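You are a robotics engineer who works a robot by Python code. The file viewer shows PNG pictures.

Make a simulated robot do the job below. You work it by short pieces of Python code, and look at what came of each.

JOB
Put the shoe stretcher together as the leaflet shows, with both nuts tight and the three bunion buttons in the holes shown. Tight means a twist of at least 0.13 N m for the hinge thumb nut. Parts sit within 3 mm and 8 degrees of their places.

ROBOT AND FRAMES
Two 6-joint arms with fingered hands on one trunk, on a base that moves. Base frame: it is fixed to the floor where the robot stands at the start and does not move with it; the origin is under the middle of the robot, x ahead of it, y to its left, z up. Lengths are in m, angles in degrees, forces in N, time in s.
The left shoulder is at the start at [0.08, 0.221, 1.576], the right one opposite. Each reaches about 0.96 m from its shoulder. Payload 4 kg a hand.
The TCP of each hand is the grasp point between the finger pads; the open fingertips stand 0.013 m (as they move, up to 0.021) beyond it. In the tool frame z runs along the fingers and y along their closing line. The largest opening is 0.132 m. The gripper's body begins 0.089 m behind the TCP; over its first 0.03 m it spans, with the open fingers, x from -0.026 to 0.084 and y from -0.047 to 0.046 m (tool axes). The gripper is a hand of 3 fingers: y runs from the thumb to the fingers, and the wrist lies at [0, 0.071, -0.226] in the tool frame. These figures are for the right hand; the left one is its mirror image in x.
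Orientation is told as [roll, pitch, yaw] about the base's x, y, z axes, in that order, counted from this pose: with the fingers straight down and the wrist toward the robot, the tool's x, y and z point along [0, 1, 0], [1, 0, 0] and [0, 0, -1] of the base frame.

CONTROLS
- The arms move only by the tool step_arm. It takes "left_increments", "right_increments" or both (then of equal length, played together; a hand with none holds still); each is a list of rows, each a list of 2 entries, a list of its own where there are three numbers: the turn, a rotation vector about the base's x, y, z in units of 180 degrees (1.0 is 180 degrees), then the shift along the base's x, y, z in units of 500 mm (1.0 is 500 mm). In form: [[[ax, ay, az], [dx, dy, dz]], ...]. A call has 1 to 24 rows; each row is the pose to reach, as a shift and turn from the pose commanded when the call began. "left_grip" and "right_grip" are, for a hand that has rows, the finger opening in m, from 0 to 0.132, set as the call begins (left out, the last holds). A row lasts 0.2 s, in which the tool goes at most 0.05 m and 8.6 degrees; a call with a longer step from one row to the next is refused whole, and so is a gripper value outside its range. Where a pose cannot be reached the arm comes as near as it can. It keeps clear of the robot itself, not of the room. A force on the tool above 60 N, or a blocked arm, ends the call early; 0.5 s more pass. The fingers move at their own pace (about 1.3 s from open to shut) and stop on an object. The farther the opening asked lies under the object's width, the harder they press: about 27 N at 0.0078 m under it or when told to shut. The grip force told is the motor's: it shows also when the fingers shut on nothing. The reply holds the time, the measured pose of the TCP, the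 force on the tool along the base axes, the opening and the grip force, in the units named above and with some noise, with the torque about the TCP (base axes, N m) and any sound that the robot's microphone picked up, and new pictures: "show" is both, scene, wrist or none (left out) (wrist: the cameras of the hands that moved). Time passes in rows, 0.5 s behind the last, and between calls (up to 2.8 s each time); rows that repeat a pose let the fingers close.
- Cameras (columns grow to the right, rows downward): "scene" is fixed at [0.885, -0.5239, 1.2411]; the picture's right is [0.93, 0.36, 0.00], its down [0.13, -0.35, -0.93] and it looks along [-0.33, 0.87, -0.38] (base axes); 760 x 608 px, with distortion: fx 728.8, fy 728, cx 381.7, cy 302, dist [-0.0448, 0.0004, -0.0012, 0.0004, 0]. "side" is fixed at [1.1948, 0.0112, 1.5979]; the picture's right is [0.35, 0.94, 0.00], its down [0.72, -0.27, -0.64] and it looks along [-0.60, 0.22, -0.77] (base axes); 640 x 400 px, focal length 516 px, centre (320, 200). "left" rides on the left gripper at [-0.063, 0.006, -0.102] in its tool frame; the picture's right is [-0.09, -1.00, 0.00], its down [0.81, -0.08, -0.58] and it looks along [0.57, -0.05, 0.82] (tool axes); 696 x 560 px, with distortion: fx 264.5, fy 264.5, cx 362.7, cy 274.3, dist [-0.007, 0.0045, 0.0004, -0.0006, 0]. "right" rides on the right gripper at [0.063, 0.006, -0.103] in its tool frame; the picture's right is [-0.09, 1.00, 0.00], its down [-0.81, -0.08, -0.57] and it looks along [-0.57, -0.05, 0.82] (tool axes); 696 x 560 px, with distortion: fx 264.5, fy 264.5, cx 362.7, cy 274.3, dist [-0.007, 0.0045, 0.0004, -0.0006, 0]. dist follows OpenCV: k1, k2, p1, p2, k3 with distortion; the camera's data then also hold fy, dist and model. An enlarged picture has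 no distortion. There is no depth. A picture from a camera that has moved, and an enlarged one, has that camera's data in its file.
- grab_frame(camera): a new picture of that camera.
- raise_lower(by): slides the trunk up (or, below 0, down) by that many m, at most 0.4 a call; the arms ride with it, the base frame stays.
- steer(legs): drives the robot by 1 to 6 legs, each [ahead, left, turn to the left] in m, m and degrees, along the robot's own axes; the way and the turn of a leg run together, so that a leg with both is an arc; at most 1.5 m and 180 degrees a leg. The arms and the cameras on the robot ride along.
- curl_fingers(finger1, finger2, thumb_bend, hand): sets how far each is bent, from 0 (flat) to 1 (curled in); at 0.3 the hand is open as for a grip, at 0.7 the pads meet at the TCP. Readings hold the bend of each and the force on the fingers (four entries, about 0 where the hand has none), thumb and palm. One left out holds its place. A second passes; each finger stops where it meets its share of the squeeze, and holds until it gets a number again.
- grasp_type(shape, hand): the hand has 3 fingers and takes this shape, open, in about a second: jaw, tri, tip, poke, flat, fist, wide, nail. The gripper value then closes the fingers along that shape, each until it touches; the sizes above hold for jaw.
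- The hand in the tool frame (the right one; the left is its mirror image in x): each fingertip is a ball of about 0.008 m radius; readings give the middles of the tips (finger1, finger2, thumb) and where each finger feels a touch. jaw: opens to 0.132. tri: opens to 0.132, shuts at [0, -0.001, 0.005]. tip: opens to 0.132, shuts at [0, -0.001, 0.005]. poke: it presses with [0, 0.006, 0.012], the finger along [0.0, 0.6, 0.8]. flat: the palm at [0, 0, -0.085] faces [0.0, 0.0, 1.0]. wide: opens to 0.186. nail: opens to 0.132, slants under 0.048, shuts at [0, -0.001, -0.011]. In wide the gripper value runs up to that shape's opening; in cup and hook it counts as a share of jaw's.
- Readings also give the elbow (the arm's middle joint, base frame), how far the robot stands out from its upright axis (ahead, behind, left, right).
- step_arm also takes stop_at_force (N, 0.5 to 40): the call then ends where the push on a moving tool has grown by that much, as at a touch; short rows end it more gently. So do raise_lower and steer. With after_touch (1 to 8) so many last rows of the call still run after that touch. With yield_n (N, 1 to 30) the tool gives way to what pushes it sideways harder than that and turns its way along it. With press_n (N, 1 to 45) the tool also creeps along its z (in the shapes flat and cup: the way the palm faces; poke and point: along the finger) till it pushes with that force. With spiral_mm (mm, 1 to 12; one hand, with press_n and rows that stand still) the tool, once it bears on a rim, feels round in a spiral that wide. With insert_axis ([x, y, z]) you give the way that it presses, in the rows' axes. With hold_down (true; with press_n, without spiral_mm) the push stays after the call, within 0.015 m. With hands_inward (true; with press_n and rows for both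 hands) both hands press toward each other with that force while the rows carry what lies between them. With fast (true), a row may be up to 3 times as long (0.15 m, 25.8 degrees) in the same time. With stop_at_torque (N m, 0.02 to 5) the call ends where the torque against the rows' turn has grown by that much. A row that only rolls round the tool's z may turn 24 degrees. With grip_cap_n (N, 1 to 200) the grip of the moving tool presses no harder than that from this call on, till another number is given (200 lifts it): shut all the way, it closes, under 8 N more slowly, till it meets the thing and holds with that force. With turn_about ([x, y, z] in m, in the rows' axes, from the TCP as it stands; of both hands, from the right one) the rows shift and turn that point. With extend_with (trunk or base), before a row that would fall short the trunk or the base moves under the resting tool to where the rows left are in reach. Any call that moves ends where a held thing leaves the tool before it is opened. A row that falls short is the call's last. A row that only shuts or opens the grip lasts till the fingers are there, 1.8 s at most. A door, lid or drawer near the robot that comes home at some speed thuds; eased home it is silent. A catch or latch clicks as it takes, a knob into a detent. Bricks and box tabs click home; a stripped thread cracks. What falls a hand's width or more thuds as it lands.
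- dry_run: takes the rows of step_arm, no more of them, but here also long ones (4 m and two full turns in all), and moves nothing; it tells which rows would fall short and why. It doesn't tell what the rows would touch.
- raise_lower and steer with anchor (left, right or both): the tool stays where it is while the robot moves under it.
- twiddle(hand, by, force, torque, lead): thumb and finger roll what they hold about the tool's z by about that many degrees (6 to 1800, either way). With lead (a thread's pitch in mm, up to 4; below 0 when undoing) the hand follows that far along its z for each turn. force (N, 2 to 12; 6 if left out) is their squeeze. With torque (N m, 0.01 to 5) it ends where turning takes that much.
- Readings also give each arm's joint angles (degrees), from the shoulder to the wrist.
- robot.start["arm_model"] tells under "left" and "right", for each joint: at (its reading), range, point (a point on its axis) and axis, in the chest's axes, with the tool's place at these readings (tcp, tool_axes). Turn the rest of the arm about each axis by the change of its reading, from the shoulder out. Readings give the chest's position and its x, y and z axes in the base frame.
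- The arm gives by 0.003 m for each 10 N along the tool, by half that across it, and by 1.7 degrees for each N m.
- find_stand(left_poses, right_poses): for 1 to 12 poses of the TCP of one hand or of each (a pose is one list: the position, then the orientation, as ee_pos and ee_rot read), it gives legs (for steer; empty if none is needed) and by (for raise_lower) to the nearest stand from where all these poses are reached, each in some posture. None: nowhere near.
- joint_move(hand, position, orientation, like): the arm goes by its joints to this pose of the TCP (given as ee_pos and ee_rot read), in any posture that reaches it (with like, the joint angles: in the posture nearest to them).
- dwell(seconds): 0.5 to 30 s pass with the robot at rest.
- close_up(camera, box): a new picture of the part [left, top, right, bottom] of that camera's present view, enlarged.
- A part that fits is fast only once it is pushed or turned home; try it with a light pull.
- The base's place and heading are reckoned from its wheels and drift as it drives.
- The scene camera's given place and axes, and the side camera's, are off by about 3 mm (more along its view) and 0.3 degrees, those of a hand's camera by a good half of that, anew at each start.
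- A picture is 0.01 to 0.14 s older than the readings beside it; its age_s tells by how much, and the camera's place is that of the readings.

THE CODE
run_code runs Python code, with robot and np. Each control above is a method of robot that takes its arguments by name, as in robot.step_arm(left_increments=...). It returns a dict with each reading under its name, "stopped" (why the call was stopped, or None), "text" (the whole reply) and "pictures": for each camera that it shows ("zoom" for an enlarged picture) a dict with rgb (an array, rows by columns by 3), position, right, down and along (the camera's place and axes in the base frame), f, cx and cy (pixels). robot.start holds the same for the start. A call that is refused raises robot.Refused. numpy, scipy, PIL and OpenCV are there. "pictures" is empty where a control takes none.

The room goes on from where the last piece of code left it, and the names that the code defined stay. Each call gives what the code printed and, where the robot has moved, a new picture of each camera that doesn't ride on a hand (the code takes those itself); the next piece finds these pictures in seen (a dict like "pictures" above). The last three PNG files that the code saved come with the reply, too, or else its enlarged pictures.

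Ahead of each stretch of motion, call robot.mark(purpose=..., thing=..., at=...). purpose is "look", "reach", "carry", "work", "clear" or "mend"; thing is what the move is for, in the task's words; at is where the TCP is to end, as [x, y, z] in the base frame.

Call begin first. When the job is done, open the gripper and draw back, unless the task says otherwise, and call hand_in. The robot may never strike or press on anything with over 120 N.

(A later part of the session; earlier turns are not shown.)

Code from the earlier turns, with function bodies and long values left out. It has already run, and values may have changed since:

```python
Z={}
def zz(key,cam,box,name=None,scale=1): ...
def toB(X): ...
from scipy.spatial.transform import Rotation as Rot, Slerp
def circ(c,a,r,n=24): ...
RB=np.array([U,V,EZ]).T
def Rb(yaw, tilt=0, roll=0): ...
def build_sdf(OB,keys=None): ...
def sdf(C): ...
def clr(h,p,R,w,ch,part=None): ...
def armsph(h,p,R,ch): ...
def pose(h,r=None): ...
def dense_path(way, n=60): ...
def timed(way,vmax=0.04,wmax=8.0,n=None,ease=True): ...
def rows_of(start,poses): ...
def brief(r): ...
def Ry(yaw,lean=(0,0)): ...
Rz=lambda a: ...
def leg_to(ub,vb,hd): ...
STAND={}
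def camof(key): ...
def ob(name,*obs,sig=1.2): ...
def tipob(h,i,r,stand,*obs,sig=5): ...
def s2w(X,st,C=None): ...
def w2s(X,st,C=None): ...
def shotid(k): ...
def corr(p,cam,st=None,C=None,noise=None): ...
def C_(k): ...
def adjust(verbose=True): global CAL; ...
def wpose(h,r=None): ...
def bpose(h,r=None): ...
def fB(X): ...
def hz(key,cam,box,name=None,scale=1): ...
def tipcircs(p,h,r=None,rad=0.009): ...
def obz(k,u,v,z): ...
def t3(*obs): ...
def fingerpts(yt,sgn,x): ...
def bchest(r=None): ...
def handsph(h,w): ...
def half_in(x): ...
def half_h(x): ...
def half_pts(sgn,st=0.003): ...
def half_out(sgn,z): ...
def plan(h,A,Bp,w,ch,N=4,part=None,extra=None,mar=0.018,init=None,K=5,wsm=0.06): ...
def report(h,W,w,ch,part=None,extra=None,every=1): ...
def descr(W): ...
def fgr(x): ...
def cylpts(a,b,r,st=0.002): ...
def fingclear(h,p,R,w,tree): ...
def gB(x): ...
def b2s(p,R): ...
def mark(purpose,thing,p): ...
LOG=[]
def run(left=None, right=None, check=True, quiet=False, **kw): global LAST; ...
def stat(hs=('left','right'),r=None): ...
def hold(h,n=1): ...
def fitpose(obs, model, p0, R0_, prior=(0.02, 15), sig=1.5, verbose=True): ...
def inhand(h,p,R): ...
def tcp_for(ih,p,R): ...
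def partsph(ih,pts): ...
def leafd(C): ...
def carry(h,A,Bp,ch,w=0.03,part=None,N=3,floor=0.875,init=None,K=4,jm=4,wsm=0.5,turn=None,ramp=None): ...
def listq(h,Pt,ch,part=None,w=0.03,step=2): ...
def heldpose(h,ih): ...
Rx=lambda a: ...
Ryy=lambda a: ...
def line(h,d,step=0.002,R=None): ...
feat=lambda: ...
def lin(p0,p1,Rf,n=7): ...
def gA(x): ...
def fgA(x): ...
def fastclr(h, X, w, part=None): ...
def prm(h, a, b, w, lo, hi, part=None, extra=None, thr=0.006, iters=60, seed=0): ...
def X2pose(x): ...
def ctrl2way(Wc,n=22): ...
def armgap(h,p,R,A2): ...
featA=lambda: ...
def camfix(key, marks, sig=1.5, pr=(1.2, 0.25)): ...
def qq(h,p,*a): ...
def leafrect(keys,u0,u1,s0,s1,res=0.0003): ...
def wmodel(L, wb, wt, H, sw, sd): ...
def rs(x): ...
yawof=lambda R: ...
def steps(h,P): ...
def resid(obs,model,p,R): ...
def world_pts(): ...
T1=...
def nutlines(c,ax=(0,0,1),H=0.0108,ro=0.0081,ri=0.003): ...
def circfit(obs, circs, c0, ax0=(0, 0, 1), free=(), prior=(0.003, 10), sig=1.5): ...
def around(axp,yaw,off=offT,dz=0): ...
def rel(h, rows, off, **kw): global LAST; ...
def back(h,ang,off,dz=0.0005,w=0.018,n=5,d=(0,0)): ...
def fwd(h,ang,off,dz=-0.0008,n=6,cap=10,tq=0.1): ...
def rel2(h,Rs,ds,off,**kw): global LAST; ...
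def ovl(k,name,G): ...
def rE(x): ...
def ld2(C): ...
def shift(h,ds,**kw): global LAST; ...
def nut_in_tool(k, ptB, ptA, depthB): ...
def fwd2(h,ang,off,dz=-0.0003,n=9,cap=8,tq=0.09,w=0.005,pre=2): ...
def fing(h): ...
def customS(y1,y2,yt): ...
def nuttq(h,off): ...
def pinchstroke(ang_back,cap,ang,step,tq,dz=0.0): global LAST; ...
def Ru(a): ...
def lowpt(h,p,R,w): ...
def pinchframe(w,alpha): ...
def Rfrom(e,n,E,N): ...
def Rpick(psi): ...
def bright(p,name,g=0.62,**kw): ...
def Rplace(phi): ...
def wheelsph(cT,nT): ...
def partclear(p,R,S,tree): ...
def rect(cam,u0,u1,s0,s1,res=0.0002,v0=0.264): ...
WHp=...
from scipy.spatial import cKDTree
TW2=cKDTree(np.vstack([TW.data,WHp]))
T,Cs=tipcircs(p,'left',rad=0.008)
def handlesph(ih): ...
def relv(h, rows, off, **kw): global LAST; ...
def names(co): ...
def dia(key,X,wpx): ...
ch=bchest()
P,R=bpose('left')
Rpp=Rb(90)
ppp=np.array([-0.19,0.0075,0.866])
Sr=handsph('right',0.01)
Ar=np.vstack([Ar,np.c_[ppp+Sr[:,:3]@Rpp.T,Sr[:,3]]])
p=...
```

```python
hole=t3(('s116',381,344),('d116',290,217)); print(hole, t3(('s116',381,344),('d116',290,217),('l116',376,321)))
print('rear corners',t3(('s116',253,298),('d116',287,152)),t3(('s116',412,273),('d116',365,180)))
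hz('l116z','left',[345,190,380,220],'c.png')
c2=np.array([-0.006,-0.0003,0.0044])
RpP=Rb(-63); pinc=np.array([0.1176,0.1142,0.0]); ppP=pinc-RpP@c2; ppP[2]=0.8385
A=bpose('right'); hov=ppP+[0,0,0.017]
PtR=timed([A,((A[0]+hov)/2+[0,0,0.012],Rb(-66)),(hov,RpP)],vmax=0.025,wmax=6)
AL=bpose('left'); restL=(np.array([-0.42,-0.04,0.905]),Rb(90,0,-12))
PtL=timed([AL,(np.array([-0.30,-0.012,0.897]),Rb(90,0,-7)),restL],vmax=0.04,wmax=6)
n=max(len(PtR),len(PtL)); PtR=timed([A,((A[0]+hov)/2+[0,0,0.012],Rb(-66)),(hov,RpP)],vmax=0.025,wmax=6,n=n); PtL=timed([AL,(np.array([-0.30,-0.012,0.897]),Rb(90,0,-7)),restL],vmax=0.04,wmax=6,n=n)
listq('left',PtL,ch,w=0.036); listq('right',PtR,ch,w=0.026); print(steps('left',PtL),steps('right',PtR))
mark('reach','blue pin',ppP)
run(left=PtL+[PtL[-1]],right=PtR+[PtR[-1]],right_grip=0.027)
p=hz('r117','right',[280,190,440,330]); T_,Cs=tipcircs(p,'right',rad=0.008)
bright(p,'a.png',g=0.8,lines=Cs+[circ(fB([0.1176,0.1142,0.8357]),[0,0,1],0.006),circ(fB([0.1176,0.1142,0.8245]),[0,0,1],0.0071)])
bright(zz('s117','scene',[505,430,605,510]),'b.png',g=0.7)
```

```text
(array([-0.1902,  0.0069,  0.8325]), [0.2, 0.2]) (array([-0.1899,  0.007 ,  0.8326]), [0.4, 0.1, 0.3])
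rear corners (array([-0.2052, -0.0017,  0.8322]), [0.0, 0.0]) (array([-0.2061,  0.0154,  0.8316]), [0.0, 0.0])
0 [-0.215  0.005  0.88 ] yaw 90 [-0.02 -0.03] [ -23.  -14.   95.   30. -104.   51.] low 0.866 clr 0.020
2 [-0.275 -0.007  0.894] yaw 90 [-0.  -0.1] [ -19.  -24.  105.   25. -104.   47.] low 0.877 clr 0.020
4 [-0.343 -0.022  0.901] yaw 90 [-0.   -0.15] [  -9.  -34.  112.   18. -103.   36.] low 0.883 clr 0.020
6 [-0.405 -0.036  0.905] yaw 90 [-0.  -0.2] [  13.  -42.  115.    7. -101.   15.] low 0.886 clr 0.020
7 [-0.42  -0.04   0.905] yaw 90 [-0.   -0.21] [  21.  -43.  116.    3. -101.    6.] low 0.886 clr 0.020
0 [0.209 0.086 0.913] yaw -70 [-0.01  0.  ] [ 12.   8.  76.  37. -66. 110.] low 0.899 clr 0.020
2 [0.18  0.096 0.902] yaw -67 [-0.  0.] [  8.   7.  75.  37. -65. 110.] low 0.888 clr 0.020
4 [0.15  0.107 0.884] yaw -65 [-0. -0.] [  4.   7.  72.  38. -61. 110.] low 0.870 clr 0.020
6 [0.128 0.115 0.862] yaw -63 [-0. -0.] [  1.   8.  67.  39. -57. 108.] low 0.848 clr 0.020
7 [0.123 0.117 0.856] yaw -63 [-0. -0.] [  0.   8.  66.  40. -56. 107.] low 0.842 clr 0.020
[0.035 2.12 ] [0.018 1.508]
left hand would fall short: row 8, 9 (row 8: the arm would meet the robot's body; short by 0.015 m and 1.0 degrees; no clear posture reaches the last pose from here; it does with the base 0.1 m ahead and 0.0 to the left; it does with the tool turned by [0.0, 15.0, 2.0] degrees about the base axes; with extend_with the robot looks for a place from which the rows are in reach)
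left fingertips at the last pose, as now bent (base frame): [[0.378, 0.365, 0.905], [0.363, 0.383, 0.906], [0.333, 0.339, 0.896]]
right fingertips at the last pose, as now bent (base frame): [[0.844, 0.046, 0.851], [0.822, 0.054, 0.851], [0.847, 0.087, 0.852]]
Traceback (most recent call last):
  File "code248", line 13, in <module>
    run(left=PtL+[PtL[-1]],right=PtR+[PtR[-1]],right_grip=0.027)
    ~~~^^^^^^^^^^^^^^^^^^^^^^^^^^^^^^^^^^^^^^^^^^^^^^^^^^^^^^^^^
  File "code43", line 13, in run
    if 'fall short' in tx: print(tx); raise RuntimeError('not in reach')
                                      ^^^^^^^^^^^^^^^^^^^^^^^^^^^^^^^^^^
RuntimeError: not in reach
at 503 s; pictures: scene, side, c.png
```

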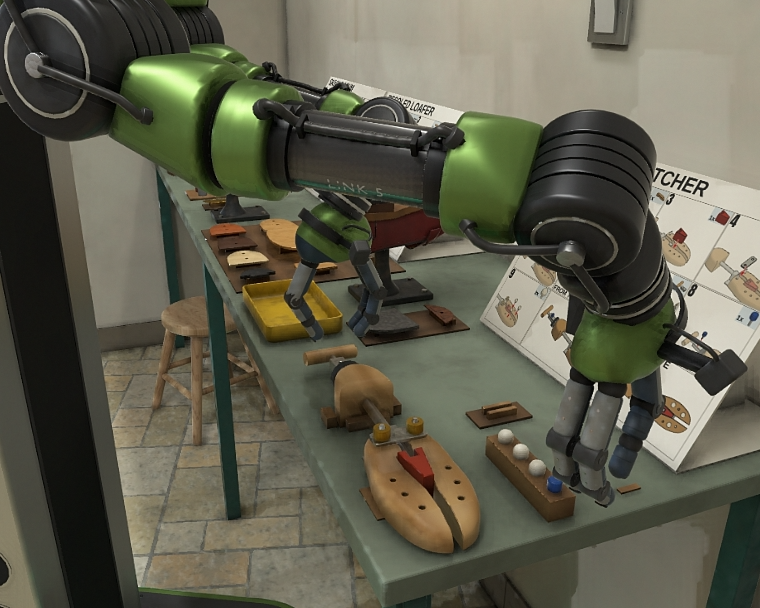

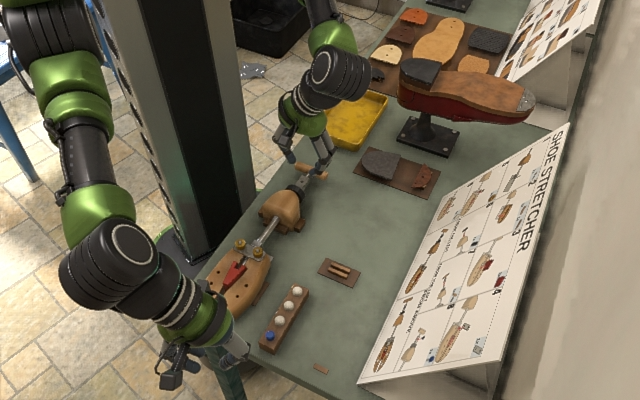

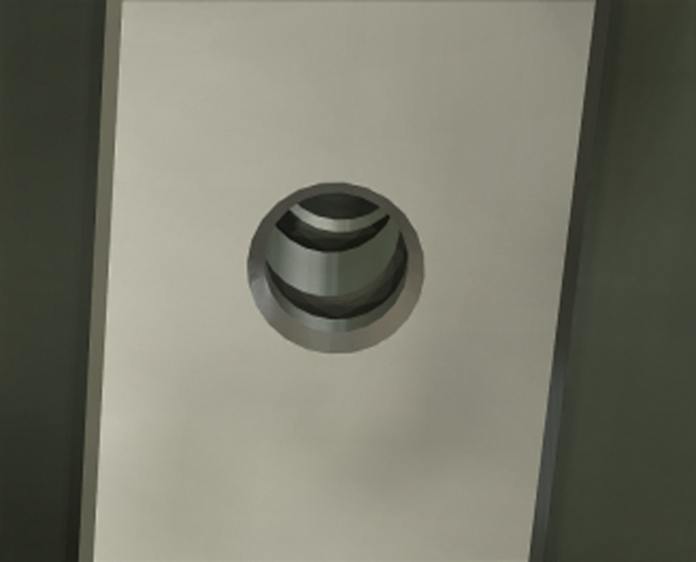

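```python
def drytext(left=None,right=None):
    a={}
    for h,Ps in(('left',left),('right',right)):
        if Ps is not None: a[h+'_increments']=rows_of(pose(h),[b2s(*x) for x in Ps])
    tx=robot.dry_run(**a)['text']; return 'OK' if 'fall short' not in tx else tx.split('\n')[0][:160]
for p,a in(((-0.42,-0.01,0.90),(90,0,-6)),((-0.42,0.0,0.895),(90,0,-4)),((-0.42,0.0,0.895),(110,0,-4)),((-0.42,-0.02,0.895),(90,0,-5)),((-0.40,0.0,0.895),(125,0,0)),((-0.41,-0.01,0.89),(90,-12,-6))):
    rl=(np.array(p),Rb(*a)); PtL=timed([AL,((AL[0]+rl[0])/2+[0,0,0.006],Slerp([0,1],Rot.from_matrix([AL[1],rl[1]]))(0.55).as_matrix()),rl],vmax=0.04,wmax=6,n=8)
    print(p,a,qq('left',p,*a),drytext(left=PtL),round(min(float(clr('left',x,R_,0.04,ch)[0].min()) for x,R_ in PtL),3),round(armgap('left',*rl,Ar),3),round(fingclear('left',*rl,0.04,T1),3))
```

```text
(-0.42, -0.01, 0.9) (90, 0, -6) [24, -35, 111, 2, -111, 4] left hand would fall short: row 7, 8 (row 7: the arm would meet the robot's body; short by 0.006 m and 0.0 degrees; no clear posture reaches the last pose from  0.02 0.059 0.077
(-0.42, 0.0, 0.895) (90, 0, -4) [24, -32, 109, 2, -113, 4] left hand would fall short: row 7, 8 (row 7: the arm would meet the robot's body; short by 0.006 m and 0.0 degrees; no clear posture reaches the last pose from  0.02 0.054 0.073
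(-0.42, 0.0, 0.895) (110, 0, -4) [31, -32, 109, 10, -111, 17] left hand would fall short: row 7, 8 (row 7: the arm would meet the robot's body; short by 0.022 m and 2.0 degrees; no clear posture reaches the last pose from  0.02 0.057 0.071
(-0.42, -0.02, 0.895) (90, 0, -5) [24, -35, 111, 3, -110, 4] left hand would fall short: row 7, 8 (row 7: the arm would meet the robot's body; short by 0.006 m and 0.0 degrees; no clear posture reaches the last pose from  0.02 0.06 0.073
(-0.4, 0.0, 0.895) (125, 0, 0) [31, -31, 108, 21, -111, 33] left hand would fall short: row 7, 8 (row 7: the arm would meet the robot's body; short by 0.021 m and 3.0 degrees; the last pose is in reach with the trunk mov 0.02 0.055 0.059
(-0.41, -0.01, 0.89) (90, -12, -6) [39, -34, 108, 3, -110, -16] left hand would fall short: row 6, 7, 8 (row 6: the arm would meet the robot's body; short by 0.008 m and 0.0 degrees; no clear posture reaches the last pose fr 0.02 0.073 0.066
at 503 s; pictures: scene, side
```

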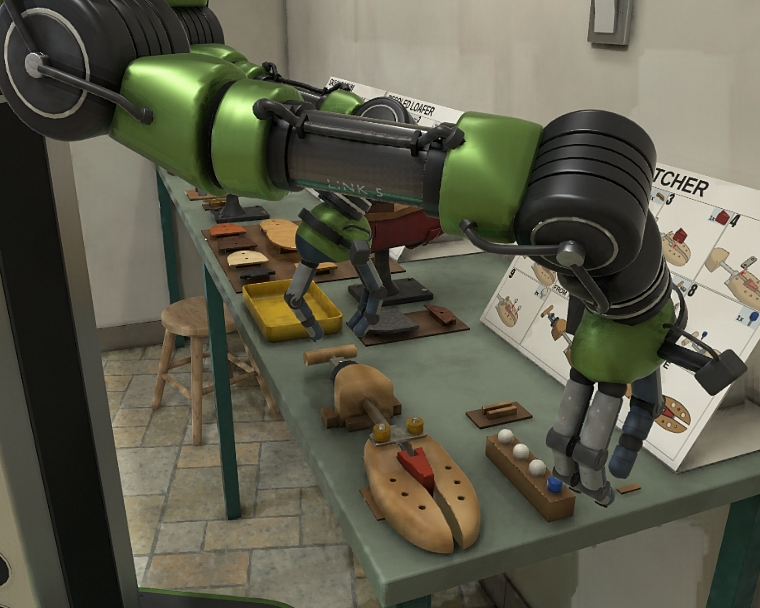

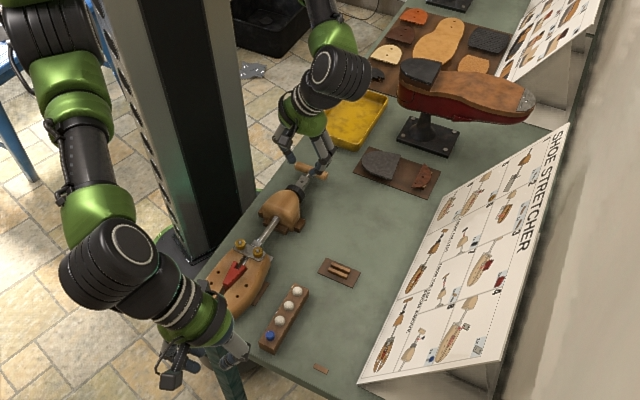

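```python
res_=[]
for u in(-0.33,-0.35,-0.37,-0.39):
  for v in(-0.03,0.0,0.05,0.10,0.15):
    for a in((90,0,-8),(120,0,-5),(150,0,0),(180,0,0)):
        p=np.array([u,v,0.90]); Rr=Rb(*a); d,q=clr('left',p,Rr,0.036,ch)
        if q is None or q[4]<-112 or (q[0]>17 and q[1]<-27): continue
        res_.append((round(armgap('left',p,Rr,Ar),3),(u,v),a,q.round().tolist(),round(float(d.min()),3)))
res_.sort(reverse=True)
for x in res_[:25]: print(x)
```

```text
(np.float64(0.113), (-0.39, 0.15), (180, 0, 0), [35.0, -18.0, 100.0, 40.0, -89.0, 80.0], -0.012)
(np.float64(0.104), (-0.39, 0.15), (150, 0, 0), [32.0, -13.0, 96.0, 34.0, -106.0, 59.0], -0.012)
(np.float64(0.096), (-0.37, 0.15), (180, 0, 0), [30.0, -18.0, 100.0, 40.0, -86.0, 83.0], -0.013)
(np.float64(0.093), (-0.37, 0.15), (150, 0, 0), [28.0, -13.0, 96.0, 35.0, -104.0, 62.0], -0.013)
(np.float64(0.083), (-0.39, 0.1), (180, 0, 0), [36.0, -25.0, 105.0, 40.0, -88.0, 77.0], -0.012)
(np.float64(0.081), (-0.35, 0.15), (180, 0, 0), [26.0, -18.0, 100.0, 40.0, -83.0, 87.0], -0.002)
(np.float64(0.077), (-0.35, 0.15), (150, 0, 0), [24.0, -13.0, 96.0, 36.0, -101.0, 65.0], -0.001)
(np.float64(0.074), (-0.35, 0.15), (120, 0, -5), [17.0, -11.0, 95.0, 23.0, -111.0, 44.0], 0.013)
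(np.float64(0.072), (-0.37, 0.1), (180, 0, 0), [31.0, -25.0, 105.0, 40.0, -84.0, 81.0], -0.011)
(np.float64(0.07), (-0.39, 0.1), (150, 0, 0), [33.0, -20.0, 102.0, 33.0, -105.0, 57.0], -0.012)
(np.float64(0.066), (-0.33, 0.15), (180, 0, 0), [21.0, -18.0, 100.0, 40.0, -80.0, 90.0], 0.018)
(np.float64(0.062), (-0.35, 0.1), (180, 0, 0), [25.0, -25.0, 105.0, 41.0, -81.0, 86.0], 0.005)
(np.float64(0.062), (-0.39, 0.05), (120, 0, -5), [24.0, -26.0, 107.0, 20.0, -110.0, 36.0], 0.006)
(np.float64(0.061), (-0.33, 0.15), (150, 0, 0), [20.0, -12.0, 96.0, 37.0, -99.0, 68.0], 0.019)
(np.float64(0.06), (-0.37, 0.1), (120, 0, -5), [20.0, -19.0, 102.0, 22.0, -111.0, 41.0], -0.003)
(np.float64(0.057), (-0.33, 0.15), (120, 0, -5), [14.0, -10.0, 95.0, 25.0, -109.0, 47.0], 0.02)
(np.float64(0.055), (-0.37, 0.1), (150, 0, 0), [28.0, -20.0, 102.0, 35.0, -102.0, 61.0], -0.012)
(np.float64(0.048), (-0.37, 0.05), (120, 0, -5), [18.0, -26.0, 107.0, 23.0, -108.0, 42.0], 0.018)
(np.float64(0.046), (-0.39, -0.03), (90, 0, -8), [8.0, -38.0, 113.0, 11.0, -105.0, 19.0], 0.02)
(np.float64(0.045), (-0.33, 0.1), (180, 0, 0), [20.0, -25.0, 105.0, 41.0, -77.0, 90.0], 0.02)
(np.float64(0.044), (-0.35, 0.1), (120, 0, -5), [15.0, -18.0, 101.0, 24.0, -109.0, 45.0], 0.017)
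(np.float64(0.043), (-0.35, 0.1), (150, 0, 0), [23.0, -20.0, 102.0, 36.0, -100.0, 65.0], 0.005)
(np.float64(0.035), (-0.33, 0.1), (150, 0, 0), [19.0, -20.0, 102.0, 37.0, -97.0, 69.0], 0.02)
(np.float64(0.034), (-0.37, -0.03), (90, 0, -8), [-0.0, -37.0, 113.0, 15.0, -104.0, 28.0], 0.02)
(np.float64(0.03), (-0.39, 0.0), (90, 0, -8), [12.0, -34.0, 111.0, 9.0, -108.0, 16.0], 0.02)
at 503 s; pictures: none, as the robot has not moved
```

```python
rl=(np.array([-0.398,-0.04,0.90]),Rb(93,0,-10))
PtL=timed([AL,((AL[0]+rl[0])/2+[0,0,0.006],Slerp([0,1],Rot.from_matrix([AL[1],rl[1]]))(0.55).as_matrix()),rl],vmax=0.04,wmax=6,n=8)
print(drytext(left=PtL),qq('left',rl[0],93,0,-10),armgap('left',*rl,Ar))
mark('reach','blue pin',ppP)
run(left=PtL+[PtL[-1]],right=PtR+[PtR[-1]],right_grip=0.027)
p=hz('r117','right',[280,190,440,330]); T_,Cs=tipcircs(p,'right',rad=0.008)
bright(p,'a.png',g=0.8,lines=Cs+[circ(fB([0.1176,0.1142,0.8357]),[0,0,1],0.006),circ(fB([0.1176,0.1142,0.8245]),[0,0,1],0.0071)])
bright(zz('s117','scene',[505,430,605,510]),'b.png',g=0.7)
```

```text
OK [10, -41, 114, 10, -102, 20] 0.05764606834243041
t 504.7 stopped: None
  left [-0.3981 -0.0419  0.899 ] yaw 93.2 lean [ 0.003 -0.175] F [-0.2 -0.1 -0.1] M [-0.01 -0.01  0.  ] w 0.0371 g 0.1 q [  10.  -42.  115.   11. -101.   20.]
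  right [0.1245 0.1168 0.8558] yaw -63.1 lean [0.005 0.002] F [-1.  -0.  -0.4] M [ 0.01 -0.01 -0.03] w 0.0268 g 0.0 q [  1.   8.  66.  40. -56. 108.]
at 505 s; pictures: scene, side, a.png, b.png
```

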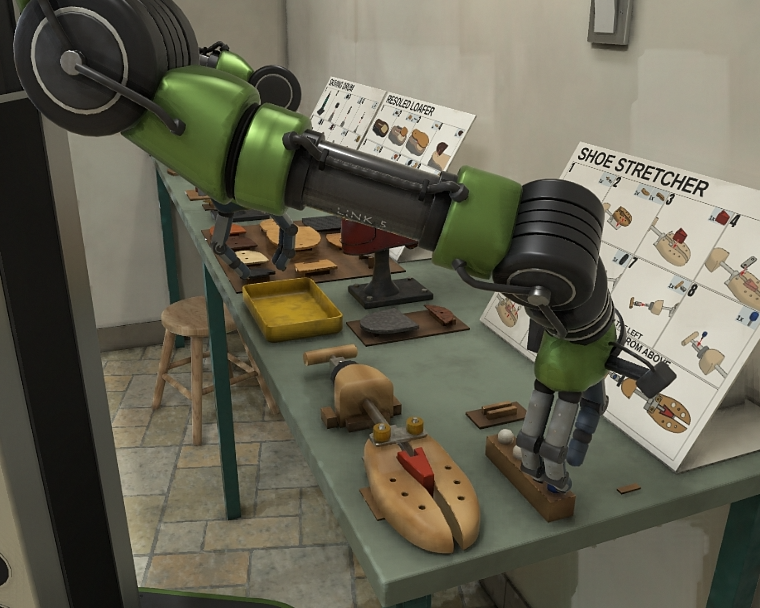

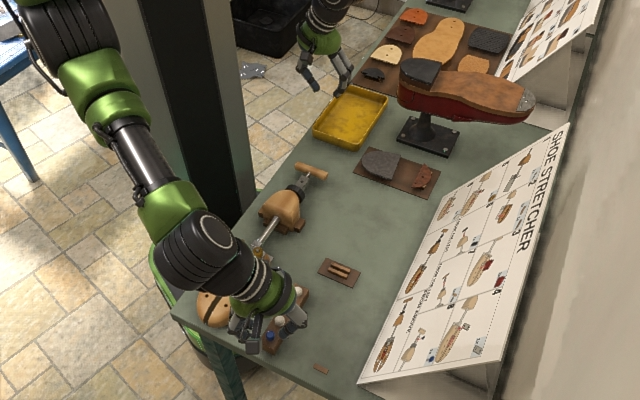

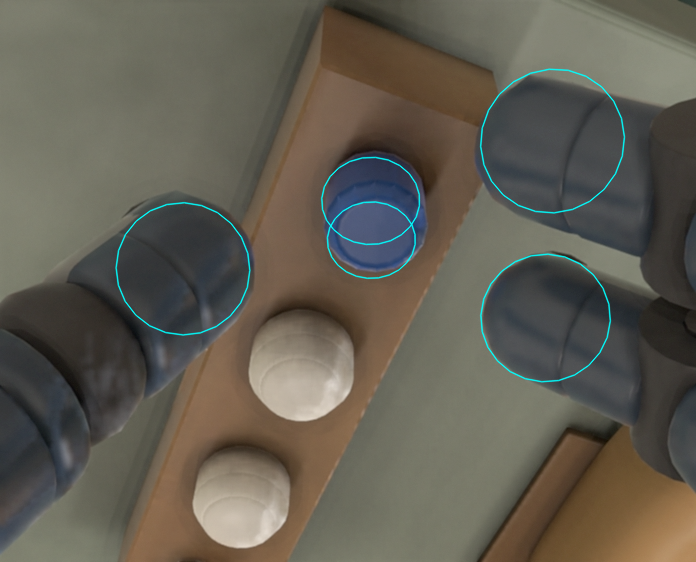

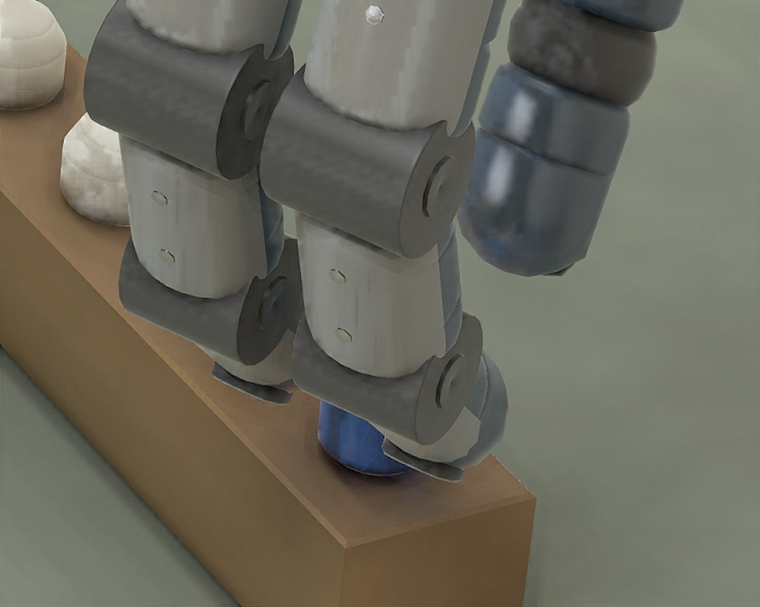

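```python
def truepose(key,h,marks,pr=(2.5,0.3)):
    c0=corr(Z[key],camof(key),STAND[key]); camfix(key,marks,pr=pr); c1=C_(key)
    Ra=np.array([c0['right'],c0['down'],c0['along']]).T; Rb_=np.array([c1['right'],c1['down'],c1['along']]).T
    Pw,Rw=wpose(h); Pn=c1['position']+Rb_@Ra.T@(Pw-c0['position']); d=RB.T@(Pn-Pw); print('true - read',d.round(4)); return bpose(h)[0]+d
print(obz('r117',376,231,0.8357))
marks=[(np.array([0.1176,0.1142,0.8357]),376,231),(np.array([0.0884,0.1145,0.8293]),301,365),(np.array([0.0586,0.1145,0.8295]),242,497),(np.array([0.1333,0.1282,0.8242]),322,66)]
Pt_=truepose('r117','right',marks); print(Pt_,ppP, (ppP-Pt_).round(4))
print(obz('s117',535,498,0.8242),obz('s117',346,546,0.8242))
```

```text
[0.1192 0.1141 0.8357]
shot [-0.99  1.46 -0.35  0.22  0.18 -0.08] res 2.2
true - read [-0.0008  0.0004  0.0009]
[0.1238 0.1171 0.8567] [0.1231 0.1167 0.8385] [-0.0007 -0.0005 -0.0182]
[0.1334 0.128  0.8242] [0.133  0.1006 0.8242]
at 505 s; pictures: none, as the robot has not moved
```

```python
d=np.array([-0.0007,-0.0005,-0.0176])
shift('right',[d*np.array([min(1,2*t),min(1,2*t),t]) for t in(0.27,0.54,0.78,0.93,1)],right_grip=0.019,stop_at_force=2.5); fing('right')
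p=hz('r118','right',[300,210,420,330]); T_,Cs=tipcircs(p,'right',rad=0.008)
bright(p,'a.png',g=0.8,lines=Cs)
bright(zz('s118','scene',[515,450,595,514]),'b.png',g=0.7); bright(zz('d118','side',[245,305,305,355]),'c.png',g=0.7)
```

```text
t 506.8 stopped: None
  right [0.1228 0.1184 0.8381] yaw -63.1 lean [0.003 0.002] F [-0.1 -0.1 -0.3] M [0.02 0.01 0.  ] w 0.0191 g 0.0 q [  1.  10.  61.  41. -53. 105.]
['right_finger forces: [0.0, 0.0, 0.0, 0.1, 0.1, 0.0]', 'right_fingertips: [[0.0117, 0.0172, 0.005], [-0.0112, 0.0167, 0.0052], [0.0001, -0.0187, 0.0038]]']
at 507 s; pictures: scene, side, a.png, b.png, c.png
```

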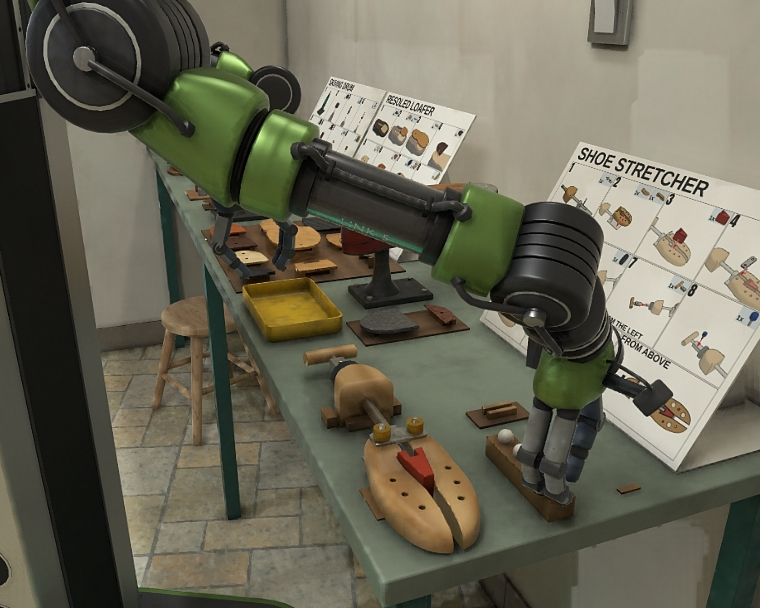

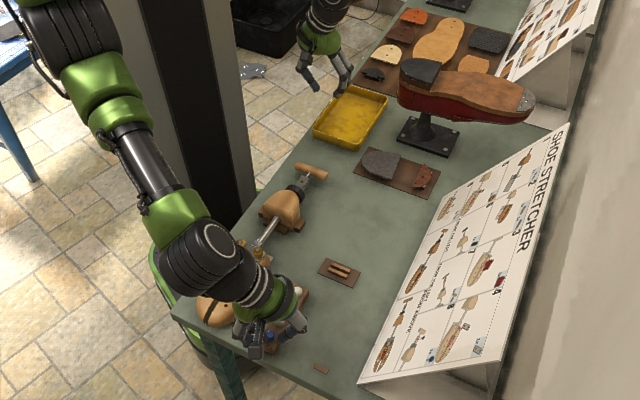

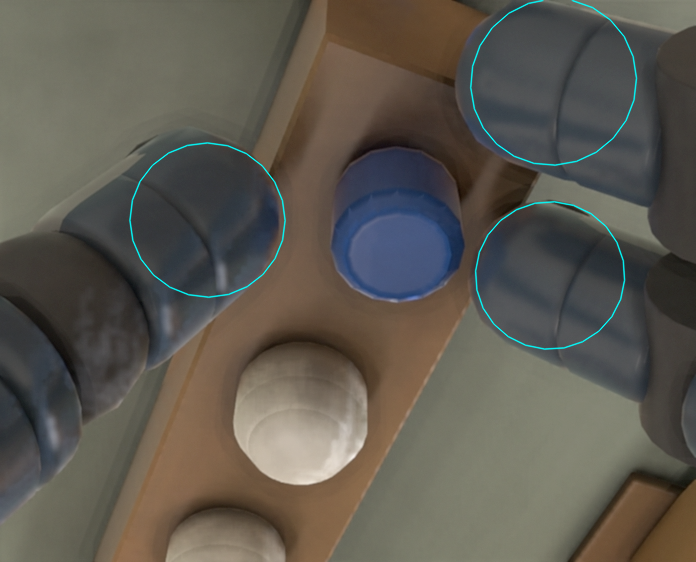

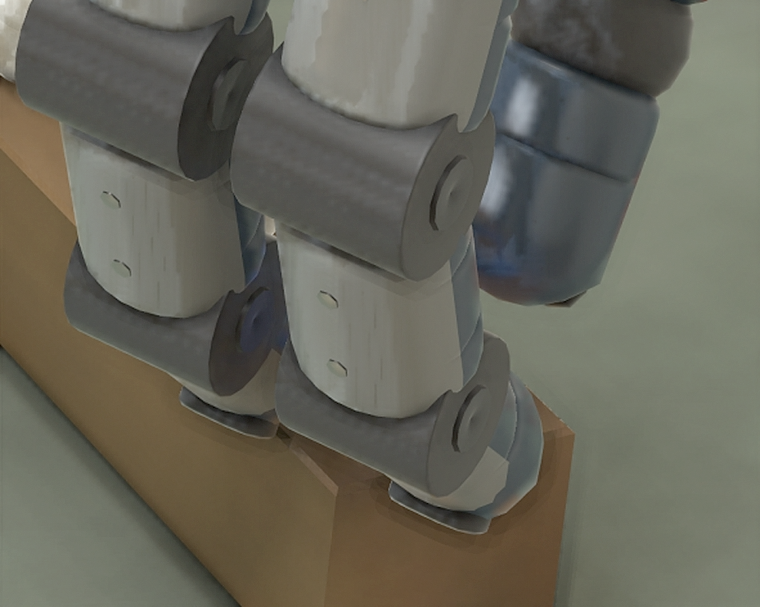

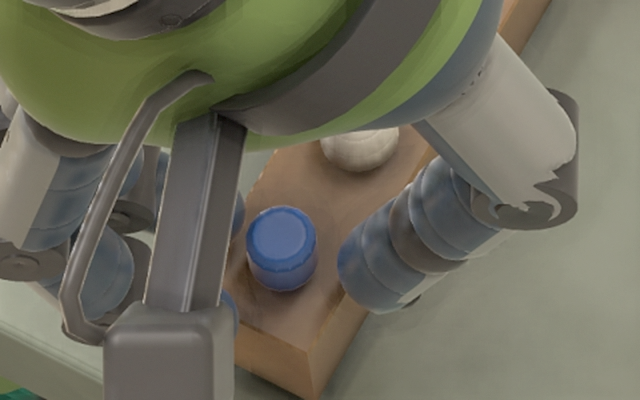

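```python
P,R=bpose('right'); d=R[:,1]*0.0014
shift('right',[d,d,d],right_grip=0.0,grip_cap_n=8); fing('right')
p=hz('r119','right',[300,210,420,330]); bright(p,'a.png',g=0.8)
bright(zz('d119','side',[245,305,305,355]),'c.png',g=0.7)
```

```text
t 507.9 stopped: None
  right [0.1248 0.1157 0.839 ] yaw -63.1 lean [0.003 0.002] F [-0.3 -0.2  1.3] M [ 0.01 -0.01  0.02] w 0.0059 g 8.2 q [  1.   9.  62.  41. -54. 105.]
['right_finger forces: [0.0, 1.8, 0.0, 0.1, 1.8, 0.0]', 'right_fingertips: [[0.011, 0.0064, 0.0048], [-0.012, 0.012, 0.0054], [-0.0007, -0.015, 0.0047]]', 'right_touch: [-, [-0.0079, 0.0062, 0.0061], [-0.0033, -0.0074, 0.0044]]']
at 508 s; pictures: scene, side, a.png, c.png
```

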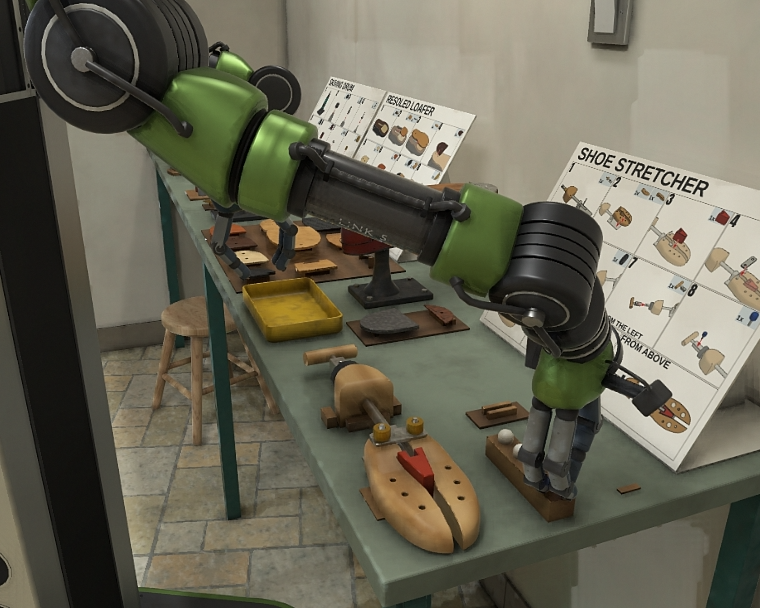

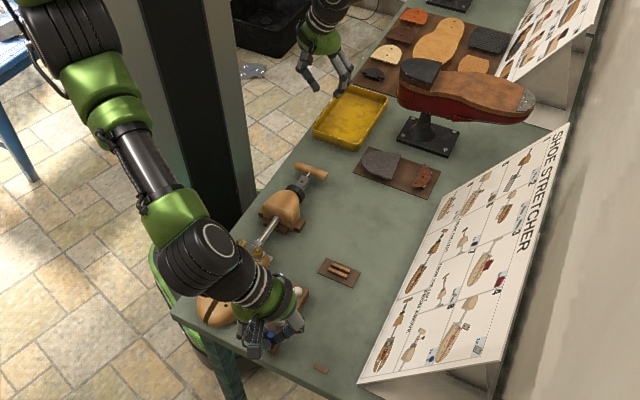

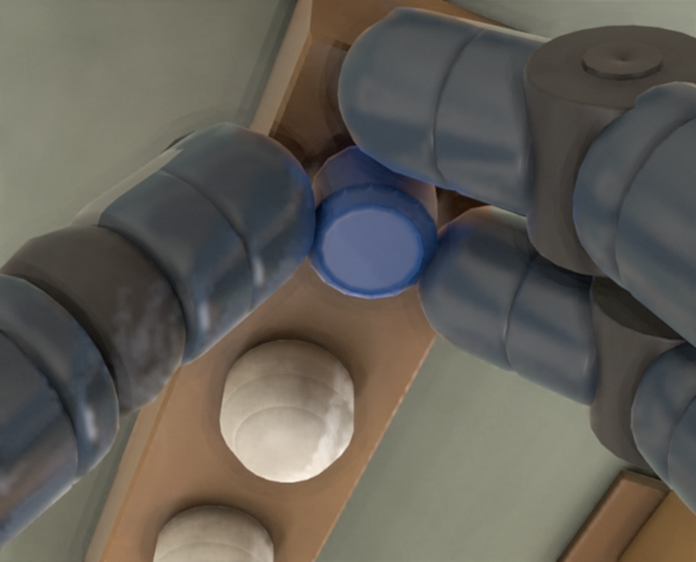

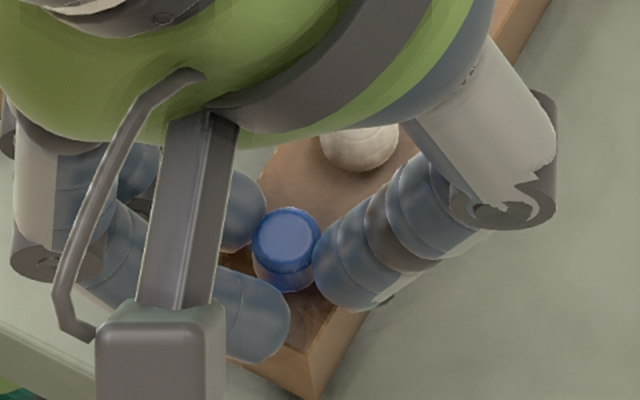

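```python
mark('carry','blue pin',np.array([-0.19,0.007,0.846]))
shift('right',[(0,0,0),(0,0,0.001),(0,0,0.005),(0,0,0.011),(0,0,0.018),(0,0,0.025),(0,0,0.030)],right_grip=0.0,grip_cap_n=13); fing('right')
p=hz('r120','right',[300,200,420,320]); bright(p,'a.png',g=0.8)
bright(zz('s120','scene',[515,430,595,494]),'b.png',g=0.7); bright(zz('d120','side',[240,300,300,350]),'c.png',g=0.7)
```

```text
t 509.7 stopped: None
  right [0.1227 0.1166 0.8687] yaw -63.0 lean [0.005 0.001] F [-0.3 -0.7  0.6] M [-0.01  0.01 -0.01] w 0.0039 g 12.8 q [  1.   7.  70.  39. -58. 109.]
['right_finger forces: [0.0, 9.4, 0.1, 0.0, 10.3, 0.1]', 'right_fingertips: [[0.0113, -0.0008, 0.0022], [-0.0124, 0.0131, 0.0063], [0.0008, -0.0099, 0.0029]]', 'right_touch: [-, [-0.0083, 0.0079, 0.0064], [-0.0027, -0.0042, 0.0044]]']
at 510 s; pictures: scene, side, a.png, b.png, c.png
```

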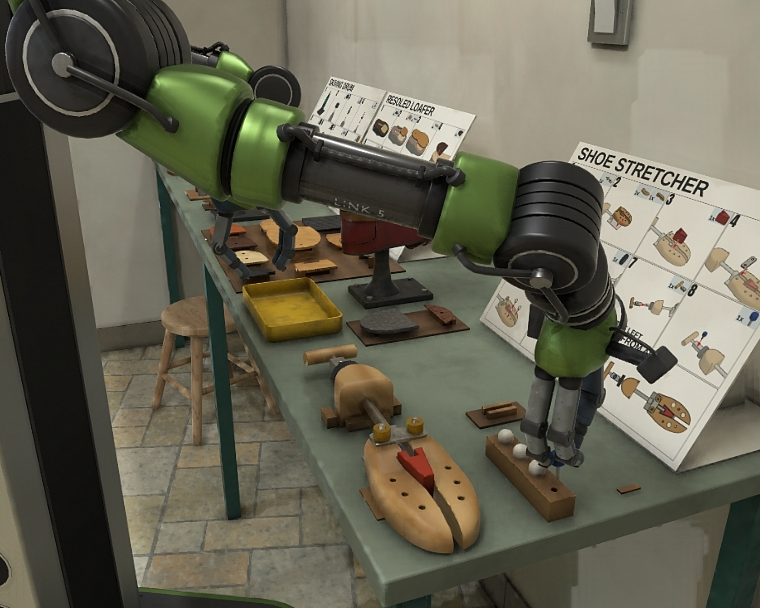

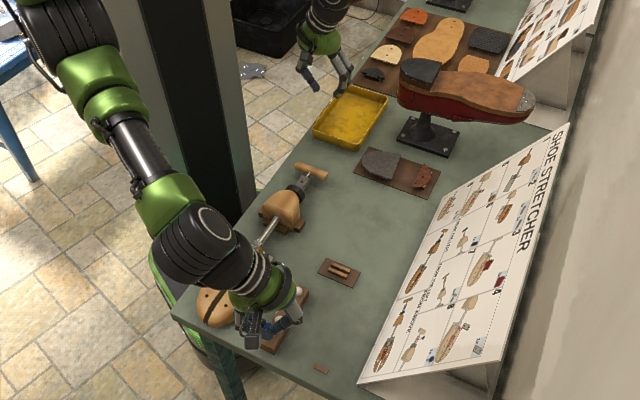

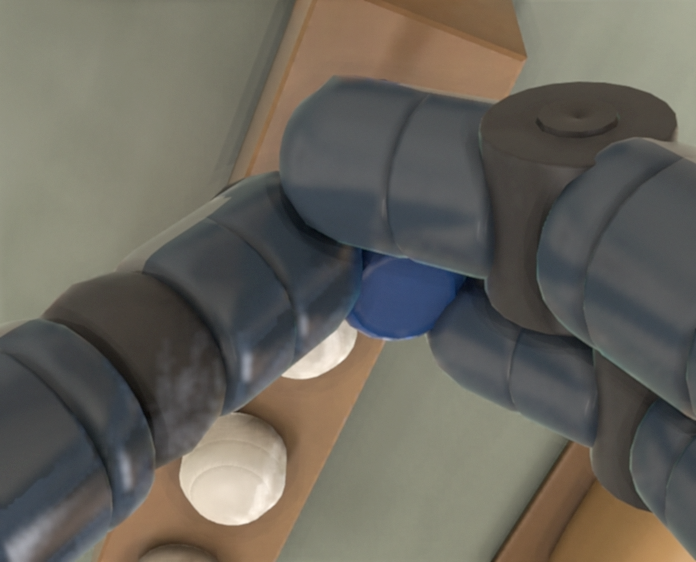

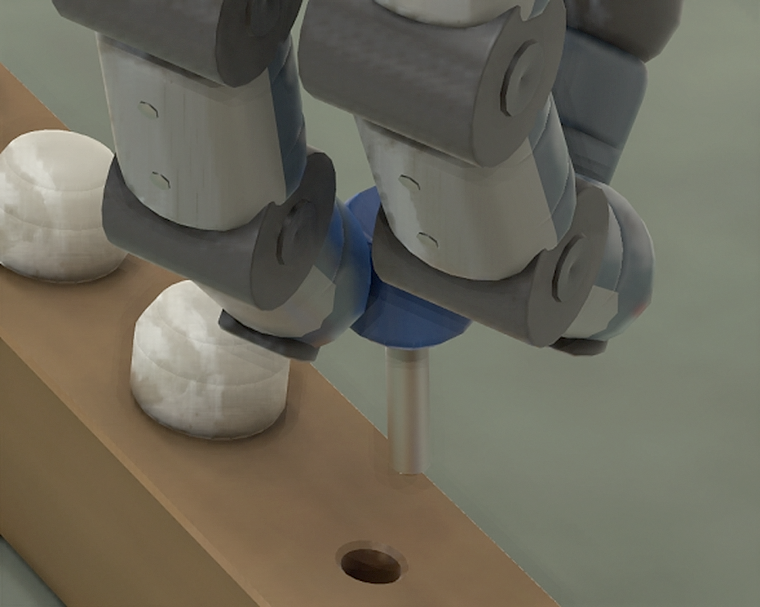

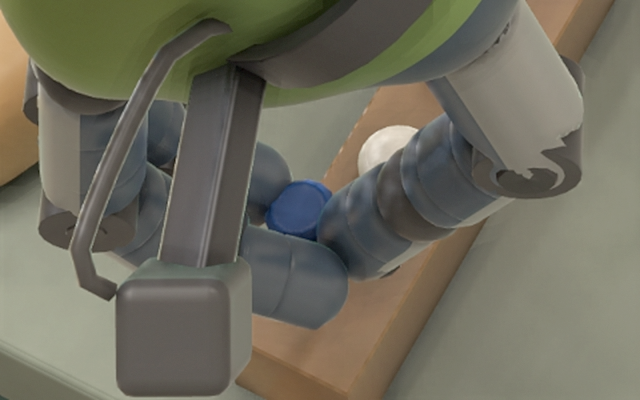

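```python
P,R=bpose('right')
top=t3(('d120',299,205),('r120',403,296)); print('top',top, 'in tool',(R.T@(top[0]-P)).round(4))
def onvert(key,u,v,X):
    # point of the pixel's ray nearest to the vertical line through X
    c=C_(key); o=toB(c['position']); dr=obz(key,u,v,0.8)-o; t=((X-o)[:2]@dr[:2])/(dr[:2]@dr[:2]); return o+t*dr
tp=onvert('s120',410,468,top[0]); sh=onvert('s120',407.5,352,top[0]); hb=onvert('s120',411,314,top[0])
print('tip',tp.round(4),'shaft top seen',sh.round(4),'head bottom',hb.round(4),'shaft dia',dia('s120',tp,40))
tipT=R.T@(tp-P); print('tip in tool',tipT.round(4))
PS=np.array([[*tipT*np.array([1,1,s]),0.004] for s in(1,0.8,0.6)])
Rq=Rb(90); holeB=np.array([-0.1901,0.0070,0.8325])
pq=holeB+[0,0,0.006]-Rq@tipT; print(pq,qq('right',pq,90))
way=carry('right',(P,R),(pq,Rq),ch,w=0.004,part=PS,N=5,floor=0.868,turn=153,jm=3)
Pt=timed(way,vmax=0.04,wmax=8.2)
listq('right',Pt,ch,part=PS,w=0.004,step=1)
TW3=cKDTree(np.vstack([TW2.data,[[ -0.2298+0.009*np.cos(t),v,0.8255+0.009*np.sin(t)] for v in np.linspace(-0.028,0.042,30) for t in np.linspace(0,np.pi,8)],[[u,v,0.8327] for u in np.linspace(-0.206,-0.168,20) for v in np.linspace(-0.002,0.016,10)]]))
print(np.round([fingclear('right',p,R_,0.004,TW3) for p,R_ in Pt],3)); print(np.round([partclear(p,R_,PS,TW3) for p,R_ in Pt],3))
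Pl,Rl=bpose('left'); Al,_=armsph('left',Pl,Rl,ch); Sl=handsph('left',0.037); Al=np.vstack([Al,np.c_[Pl+Sl[:,:3]@Rl.T,Sl[:,3]]])
print(np.round([armgap('right',p,R_,Al) for p,R_ in Pt],3)); print(drytext(right=Pt[:24]))
```

```text
top (array([0.1162, 0.1102, 0.8591]), [0.2, 0.2]) in tool [-0.0086  0.0028  0.0096]
tip [0.1207 0.1158 0.8372] shaft top seen [0.1197 0.1146 0.8505] head bottom [0.1197 0.1145 0.8549] shaft dia 0.003975746043221313
tip in tool [-0.002  -0.0002  0.0316]
[-0.1921  0.0072  0.8701] [-49, 8, 68, 15, -114, 23]
0 [0.118 0.115 0.876] yaw -60 [-0. -0.] [  0.   7.  71.  39. -61. 107.] low 0.841 clr 0.020
1 [0.109 0.112 0.889] yaw -53 [-0.02 -0.01] [ -1.   6.  75.  39. -65. 104.] low 0.853 clr 0.020
2 [0.095 0.107 0.902] yaw -45 [-0.04 -0.03] [ -2.   4.  79.  38. -70. 100.] low 0.866 clr 0.020
3 [0.08  0.102 0.912] yaw -38 [-0.06 -0.04] [ -3.   3.  82.  38. -75.  95.] low 0.876 clr 0.020
4 [0.063 0.097 0.92 ] yaw -30 [-0.07 -0.06] [ -5.   1.  86.  38. -79.  91.] low 0.884 clr 0.020
5 [0.044 0.09  0.926] yaw -22 [-0.08 -0.08] [ -8.  -0.  88.  37. -83.  87.] low 0.890 clr 0.020
6 [0.024 0.083 0.929] yaw -14 [-0.09 -0.1 ] [-10.  -1.  90.  37. -86.  83.] low 0.894 clr 0.020
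7 [0.003 0.076 0.931] yaw -6 [-0.09 -0.12] [-13.  -3.  92.  36. -89.  78.] low 0.895 clr 0.020
8 [-0.019  0.069  0.932] yaw 1 [-0.09 -0.13] [-16.  -4.  93.  35. -91.  75.] low 0.896 clr 0.020
9 [-0.04   0.062  0.932] yaw 9 [-0.09 -0.15] [-20.  -4.  94.  34. -94.  71.] low 0.897 clr 0.020
10 [-0.061  0.055  0.931] yaw 17 [-0.08 -0.16] [-23.  -5.  95.  33. -96.  67.] low 0.896 clr 0.020
11 [-0.082  0.048  0.928] yaw 25 [-0.07 -0.17] [-27.  -5.  94.  32. -98.  63.] low 0.893 clr 0.020
12 [-0.101  0.041  0.925] yaw 33 [-0.06 -0.18] [ -31.   -5.   94.   30. -100.   59.] low 0.889 clr 0.020
13 [-0.12   0.034  0.92 ] yaw 41 [-0.04 -0.17] [ -34.   -4.   92.   29. -102.   55.] low 0.885 clr 0.020
14 [-0.138  0.028  0.915] yaw 49 [-0.03 -0.16] [ -37.   -3.   90.   27. -104.   51.] low 0.879 clr 0.020
15 [-0.153  0.023  0.908] yaw 57 [-0.02 -0.15] [ -40.   -2.   88.   26. -106.   47.] low 0.873 clr 0.020
16 [-0.165  0.018  0.901] yaw 65 [-0.01 -0.13] [ -43.   -0.   85.   24. -109.   42.] low 0.865 clr 0.020
17 [-0.175  0.014  0.892] yaw 73 [ 0.   -0.09] [ -45.    2.   80.   22. -111.   37.] low 0.857 clr 0.020
18 [-0.184  0.011  0.883] yaw 80 [ 0.   -0.05] [ -47.    5.   75.   19. -113.   31.] low 0.847 clr 0.020
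19 [-0.19   0.008  0.875] yaw 87 [ 0.   -0.02] [ -49.    7.   71.   17. -114.   26.] low 0.839 clr 0.020
20 [-0.192  0.007  0.87 ] yaw 90 [0. 0.] [ -49.    8.   68.   15. -114.   23.] low 0.835 clr 0.020
[0.025 0.038 0.051 0.06  0.068 0.075 0.077 0.071 0.069 0.071 0.07  0.062 0.057 0.053 0.047 0.041 0.035 0.028 0.023 0.017 0.015]
[0.004 0.016 0.029 0.039 0.048 0.055 0.06  0.064 0.062 0.065 0.06  0.046 0.038 0.033 0.027 0.021 0.018 0.012 0.013 0.007 0.002]
[0.326 0.325 0.324 0.323 0.32  0.317 0.294 0.268 0.242 0.217 0.195 0.174 0.157 0.143 0.13  0.117 0.098 0.083 0.069 0.06  0.056]
OK
at 510 s; pictures: scene, side
```

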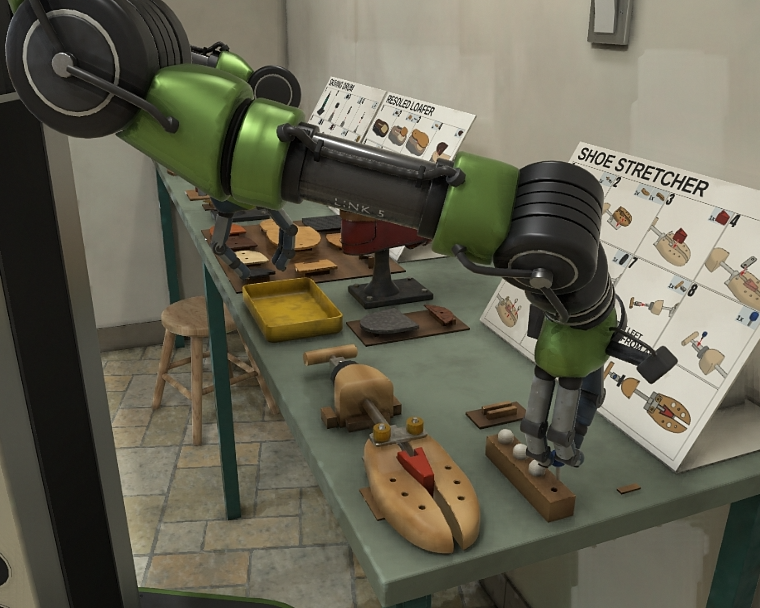

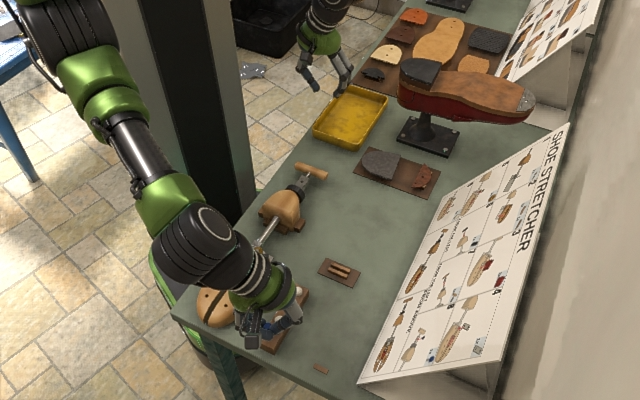

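```python
for z in(0.8655,0.867): print(obz('d120',299,205,z).round(4),obz('r120',403,296,z).round(4))
top=obz('d120',299,205,0.866); tp=onvert('s120',410,468,top); print(tp,(tp-top).round(4))
tipT=R.T@(tp-P); topT=R.T@(top-P); print(tipT.round(4),topT.round(4))
for y in(80,85,90,100,110):
    Rq=Rb(y); pq=holeB+[0,0,-0.0177]-Rq@tipT
    print(y,round(fingclear('right',pq,Rq,0.007,cKDTree(WHp)),4),qq('right',pq+[0,0,0.023],y),qq('right',pq,y))
```

```text
[0.1186 0.112  0.8655] [0.1201 0.1121 0.8655]
[0.1192 0.1124 0.867 ] [0.1209 0.1125 0.867 ]
[0.1213 0.1153 0.8377] [ 0.0025  0.0032 -0.0283]
[-0.0016  0.0006  0.031 ] [-0.0055  0.0022  0.0027]
80 0.0022 [-48, 7, 69, 20, -111, 32] [-48, 9, 63, 20, -107, 30]
85 0.0035 [-49, 8, 69, 18, -113, 27] [-49, 10, 62, 17, -108, 26]
90 0.0048 [-49, 8, 68, 15, -114, 23] [-49, 10, 62, 15, -109, 22]
100 0.0072 [-51, 9, 67, 9, -115, 14] [-51, 11, 61, 9, -111, 13]
110 0.0094 [-53, 9, 67, 4, -116, 5] [-53, 11, 61, 3, -111, 5]
at 510 s; pictures: none, as the robot has not moved
```

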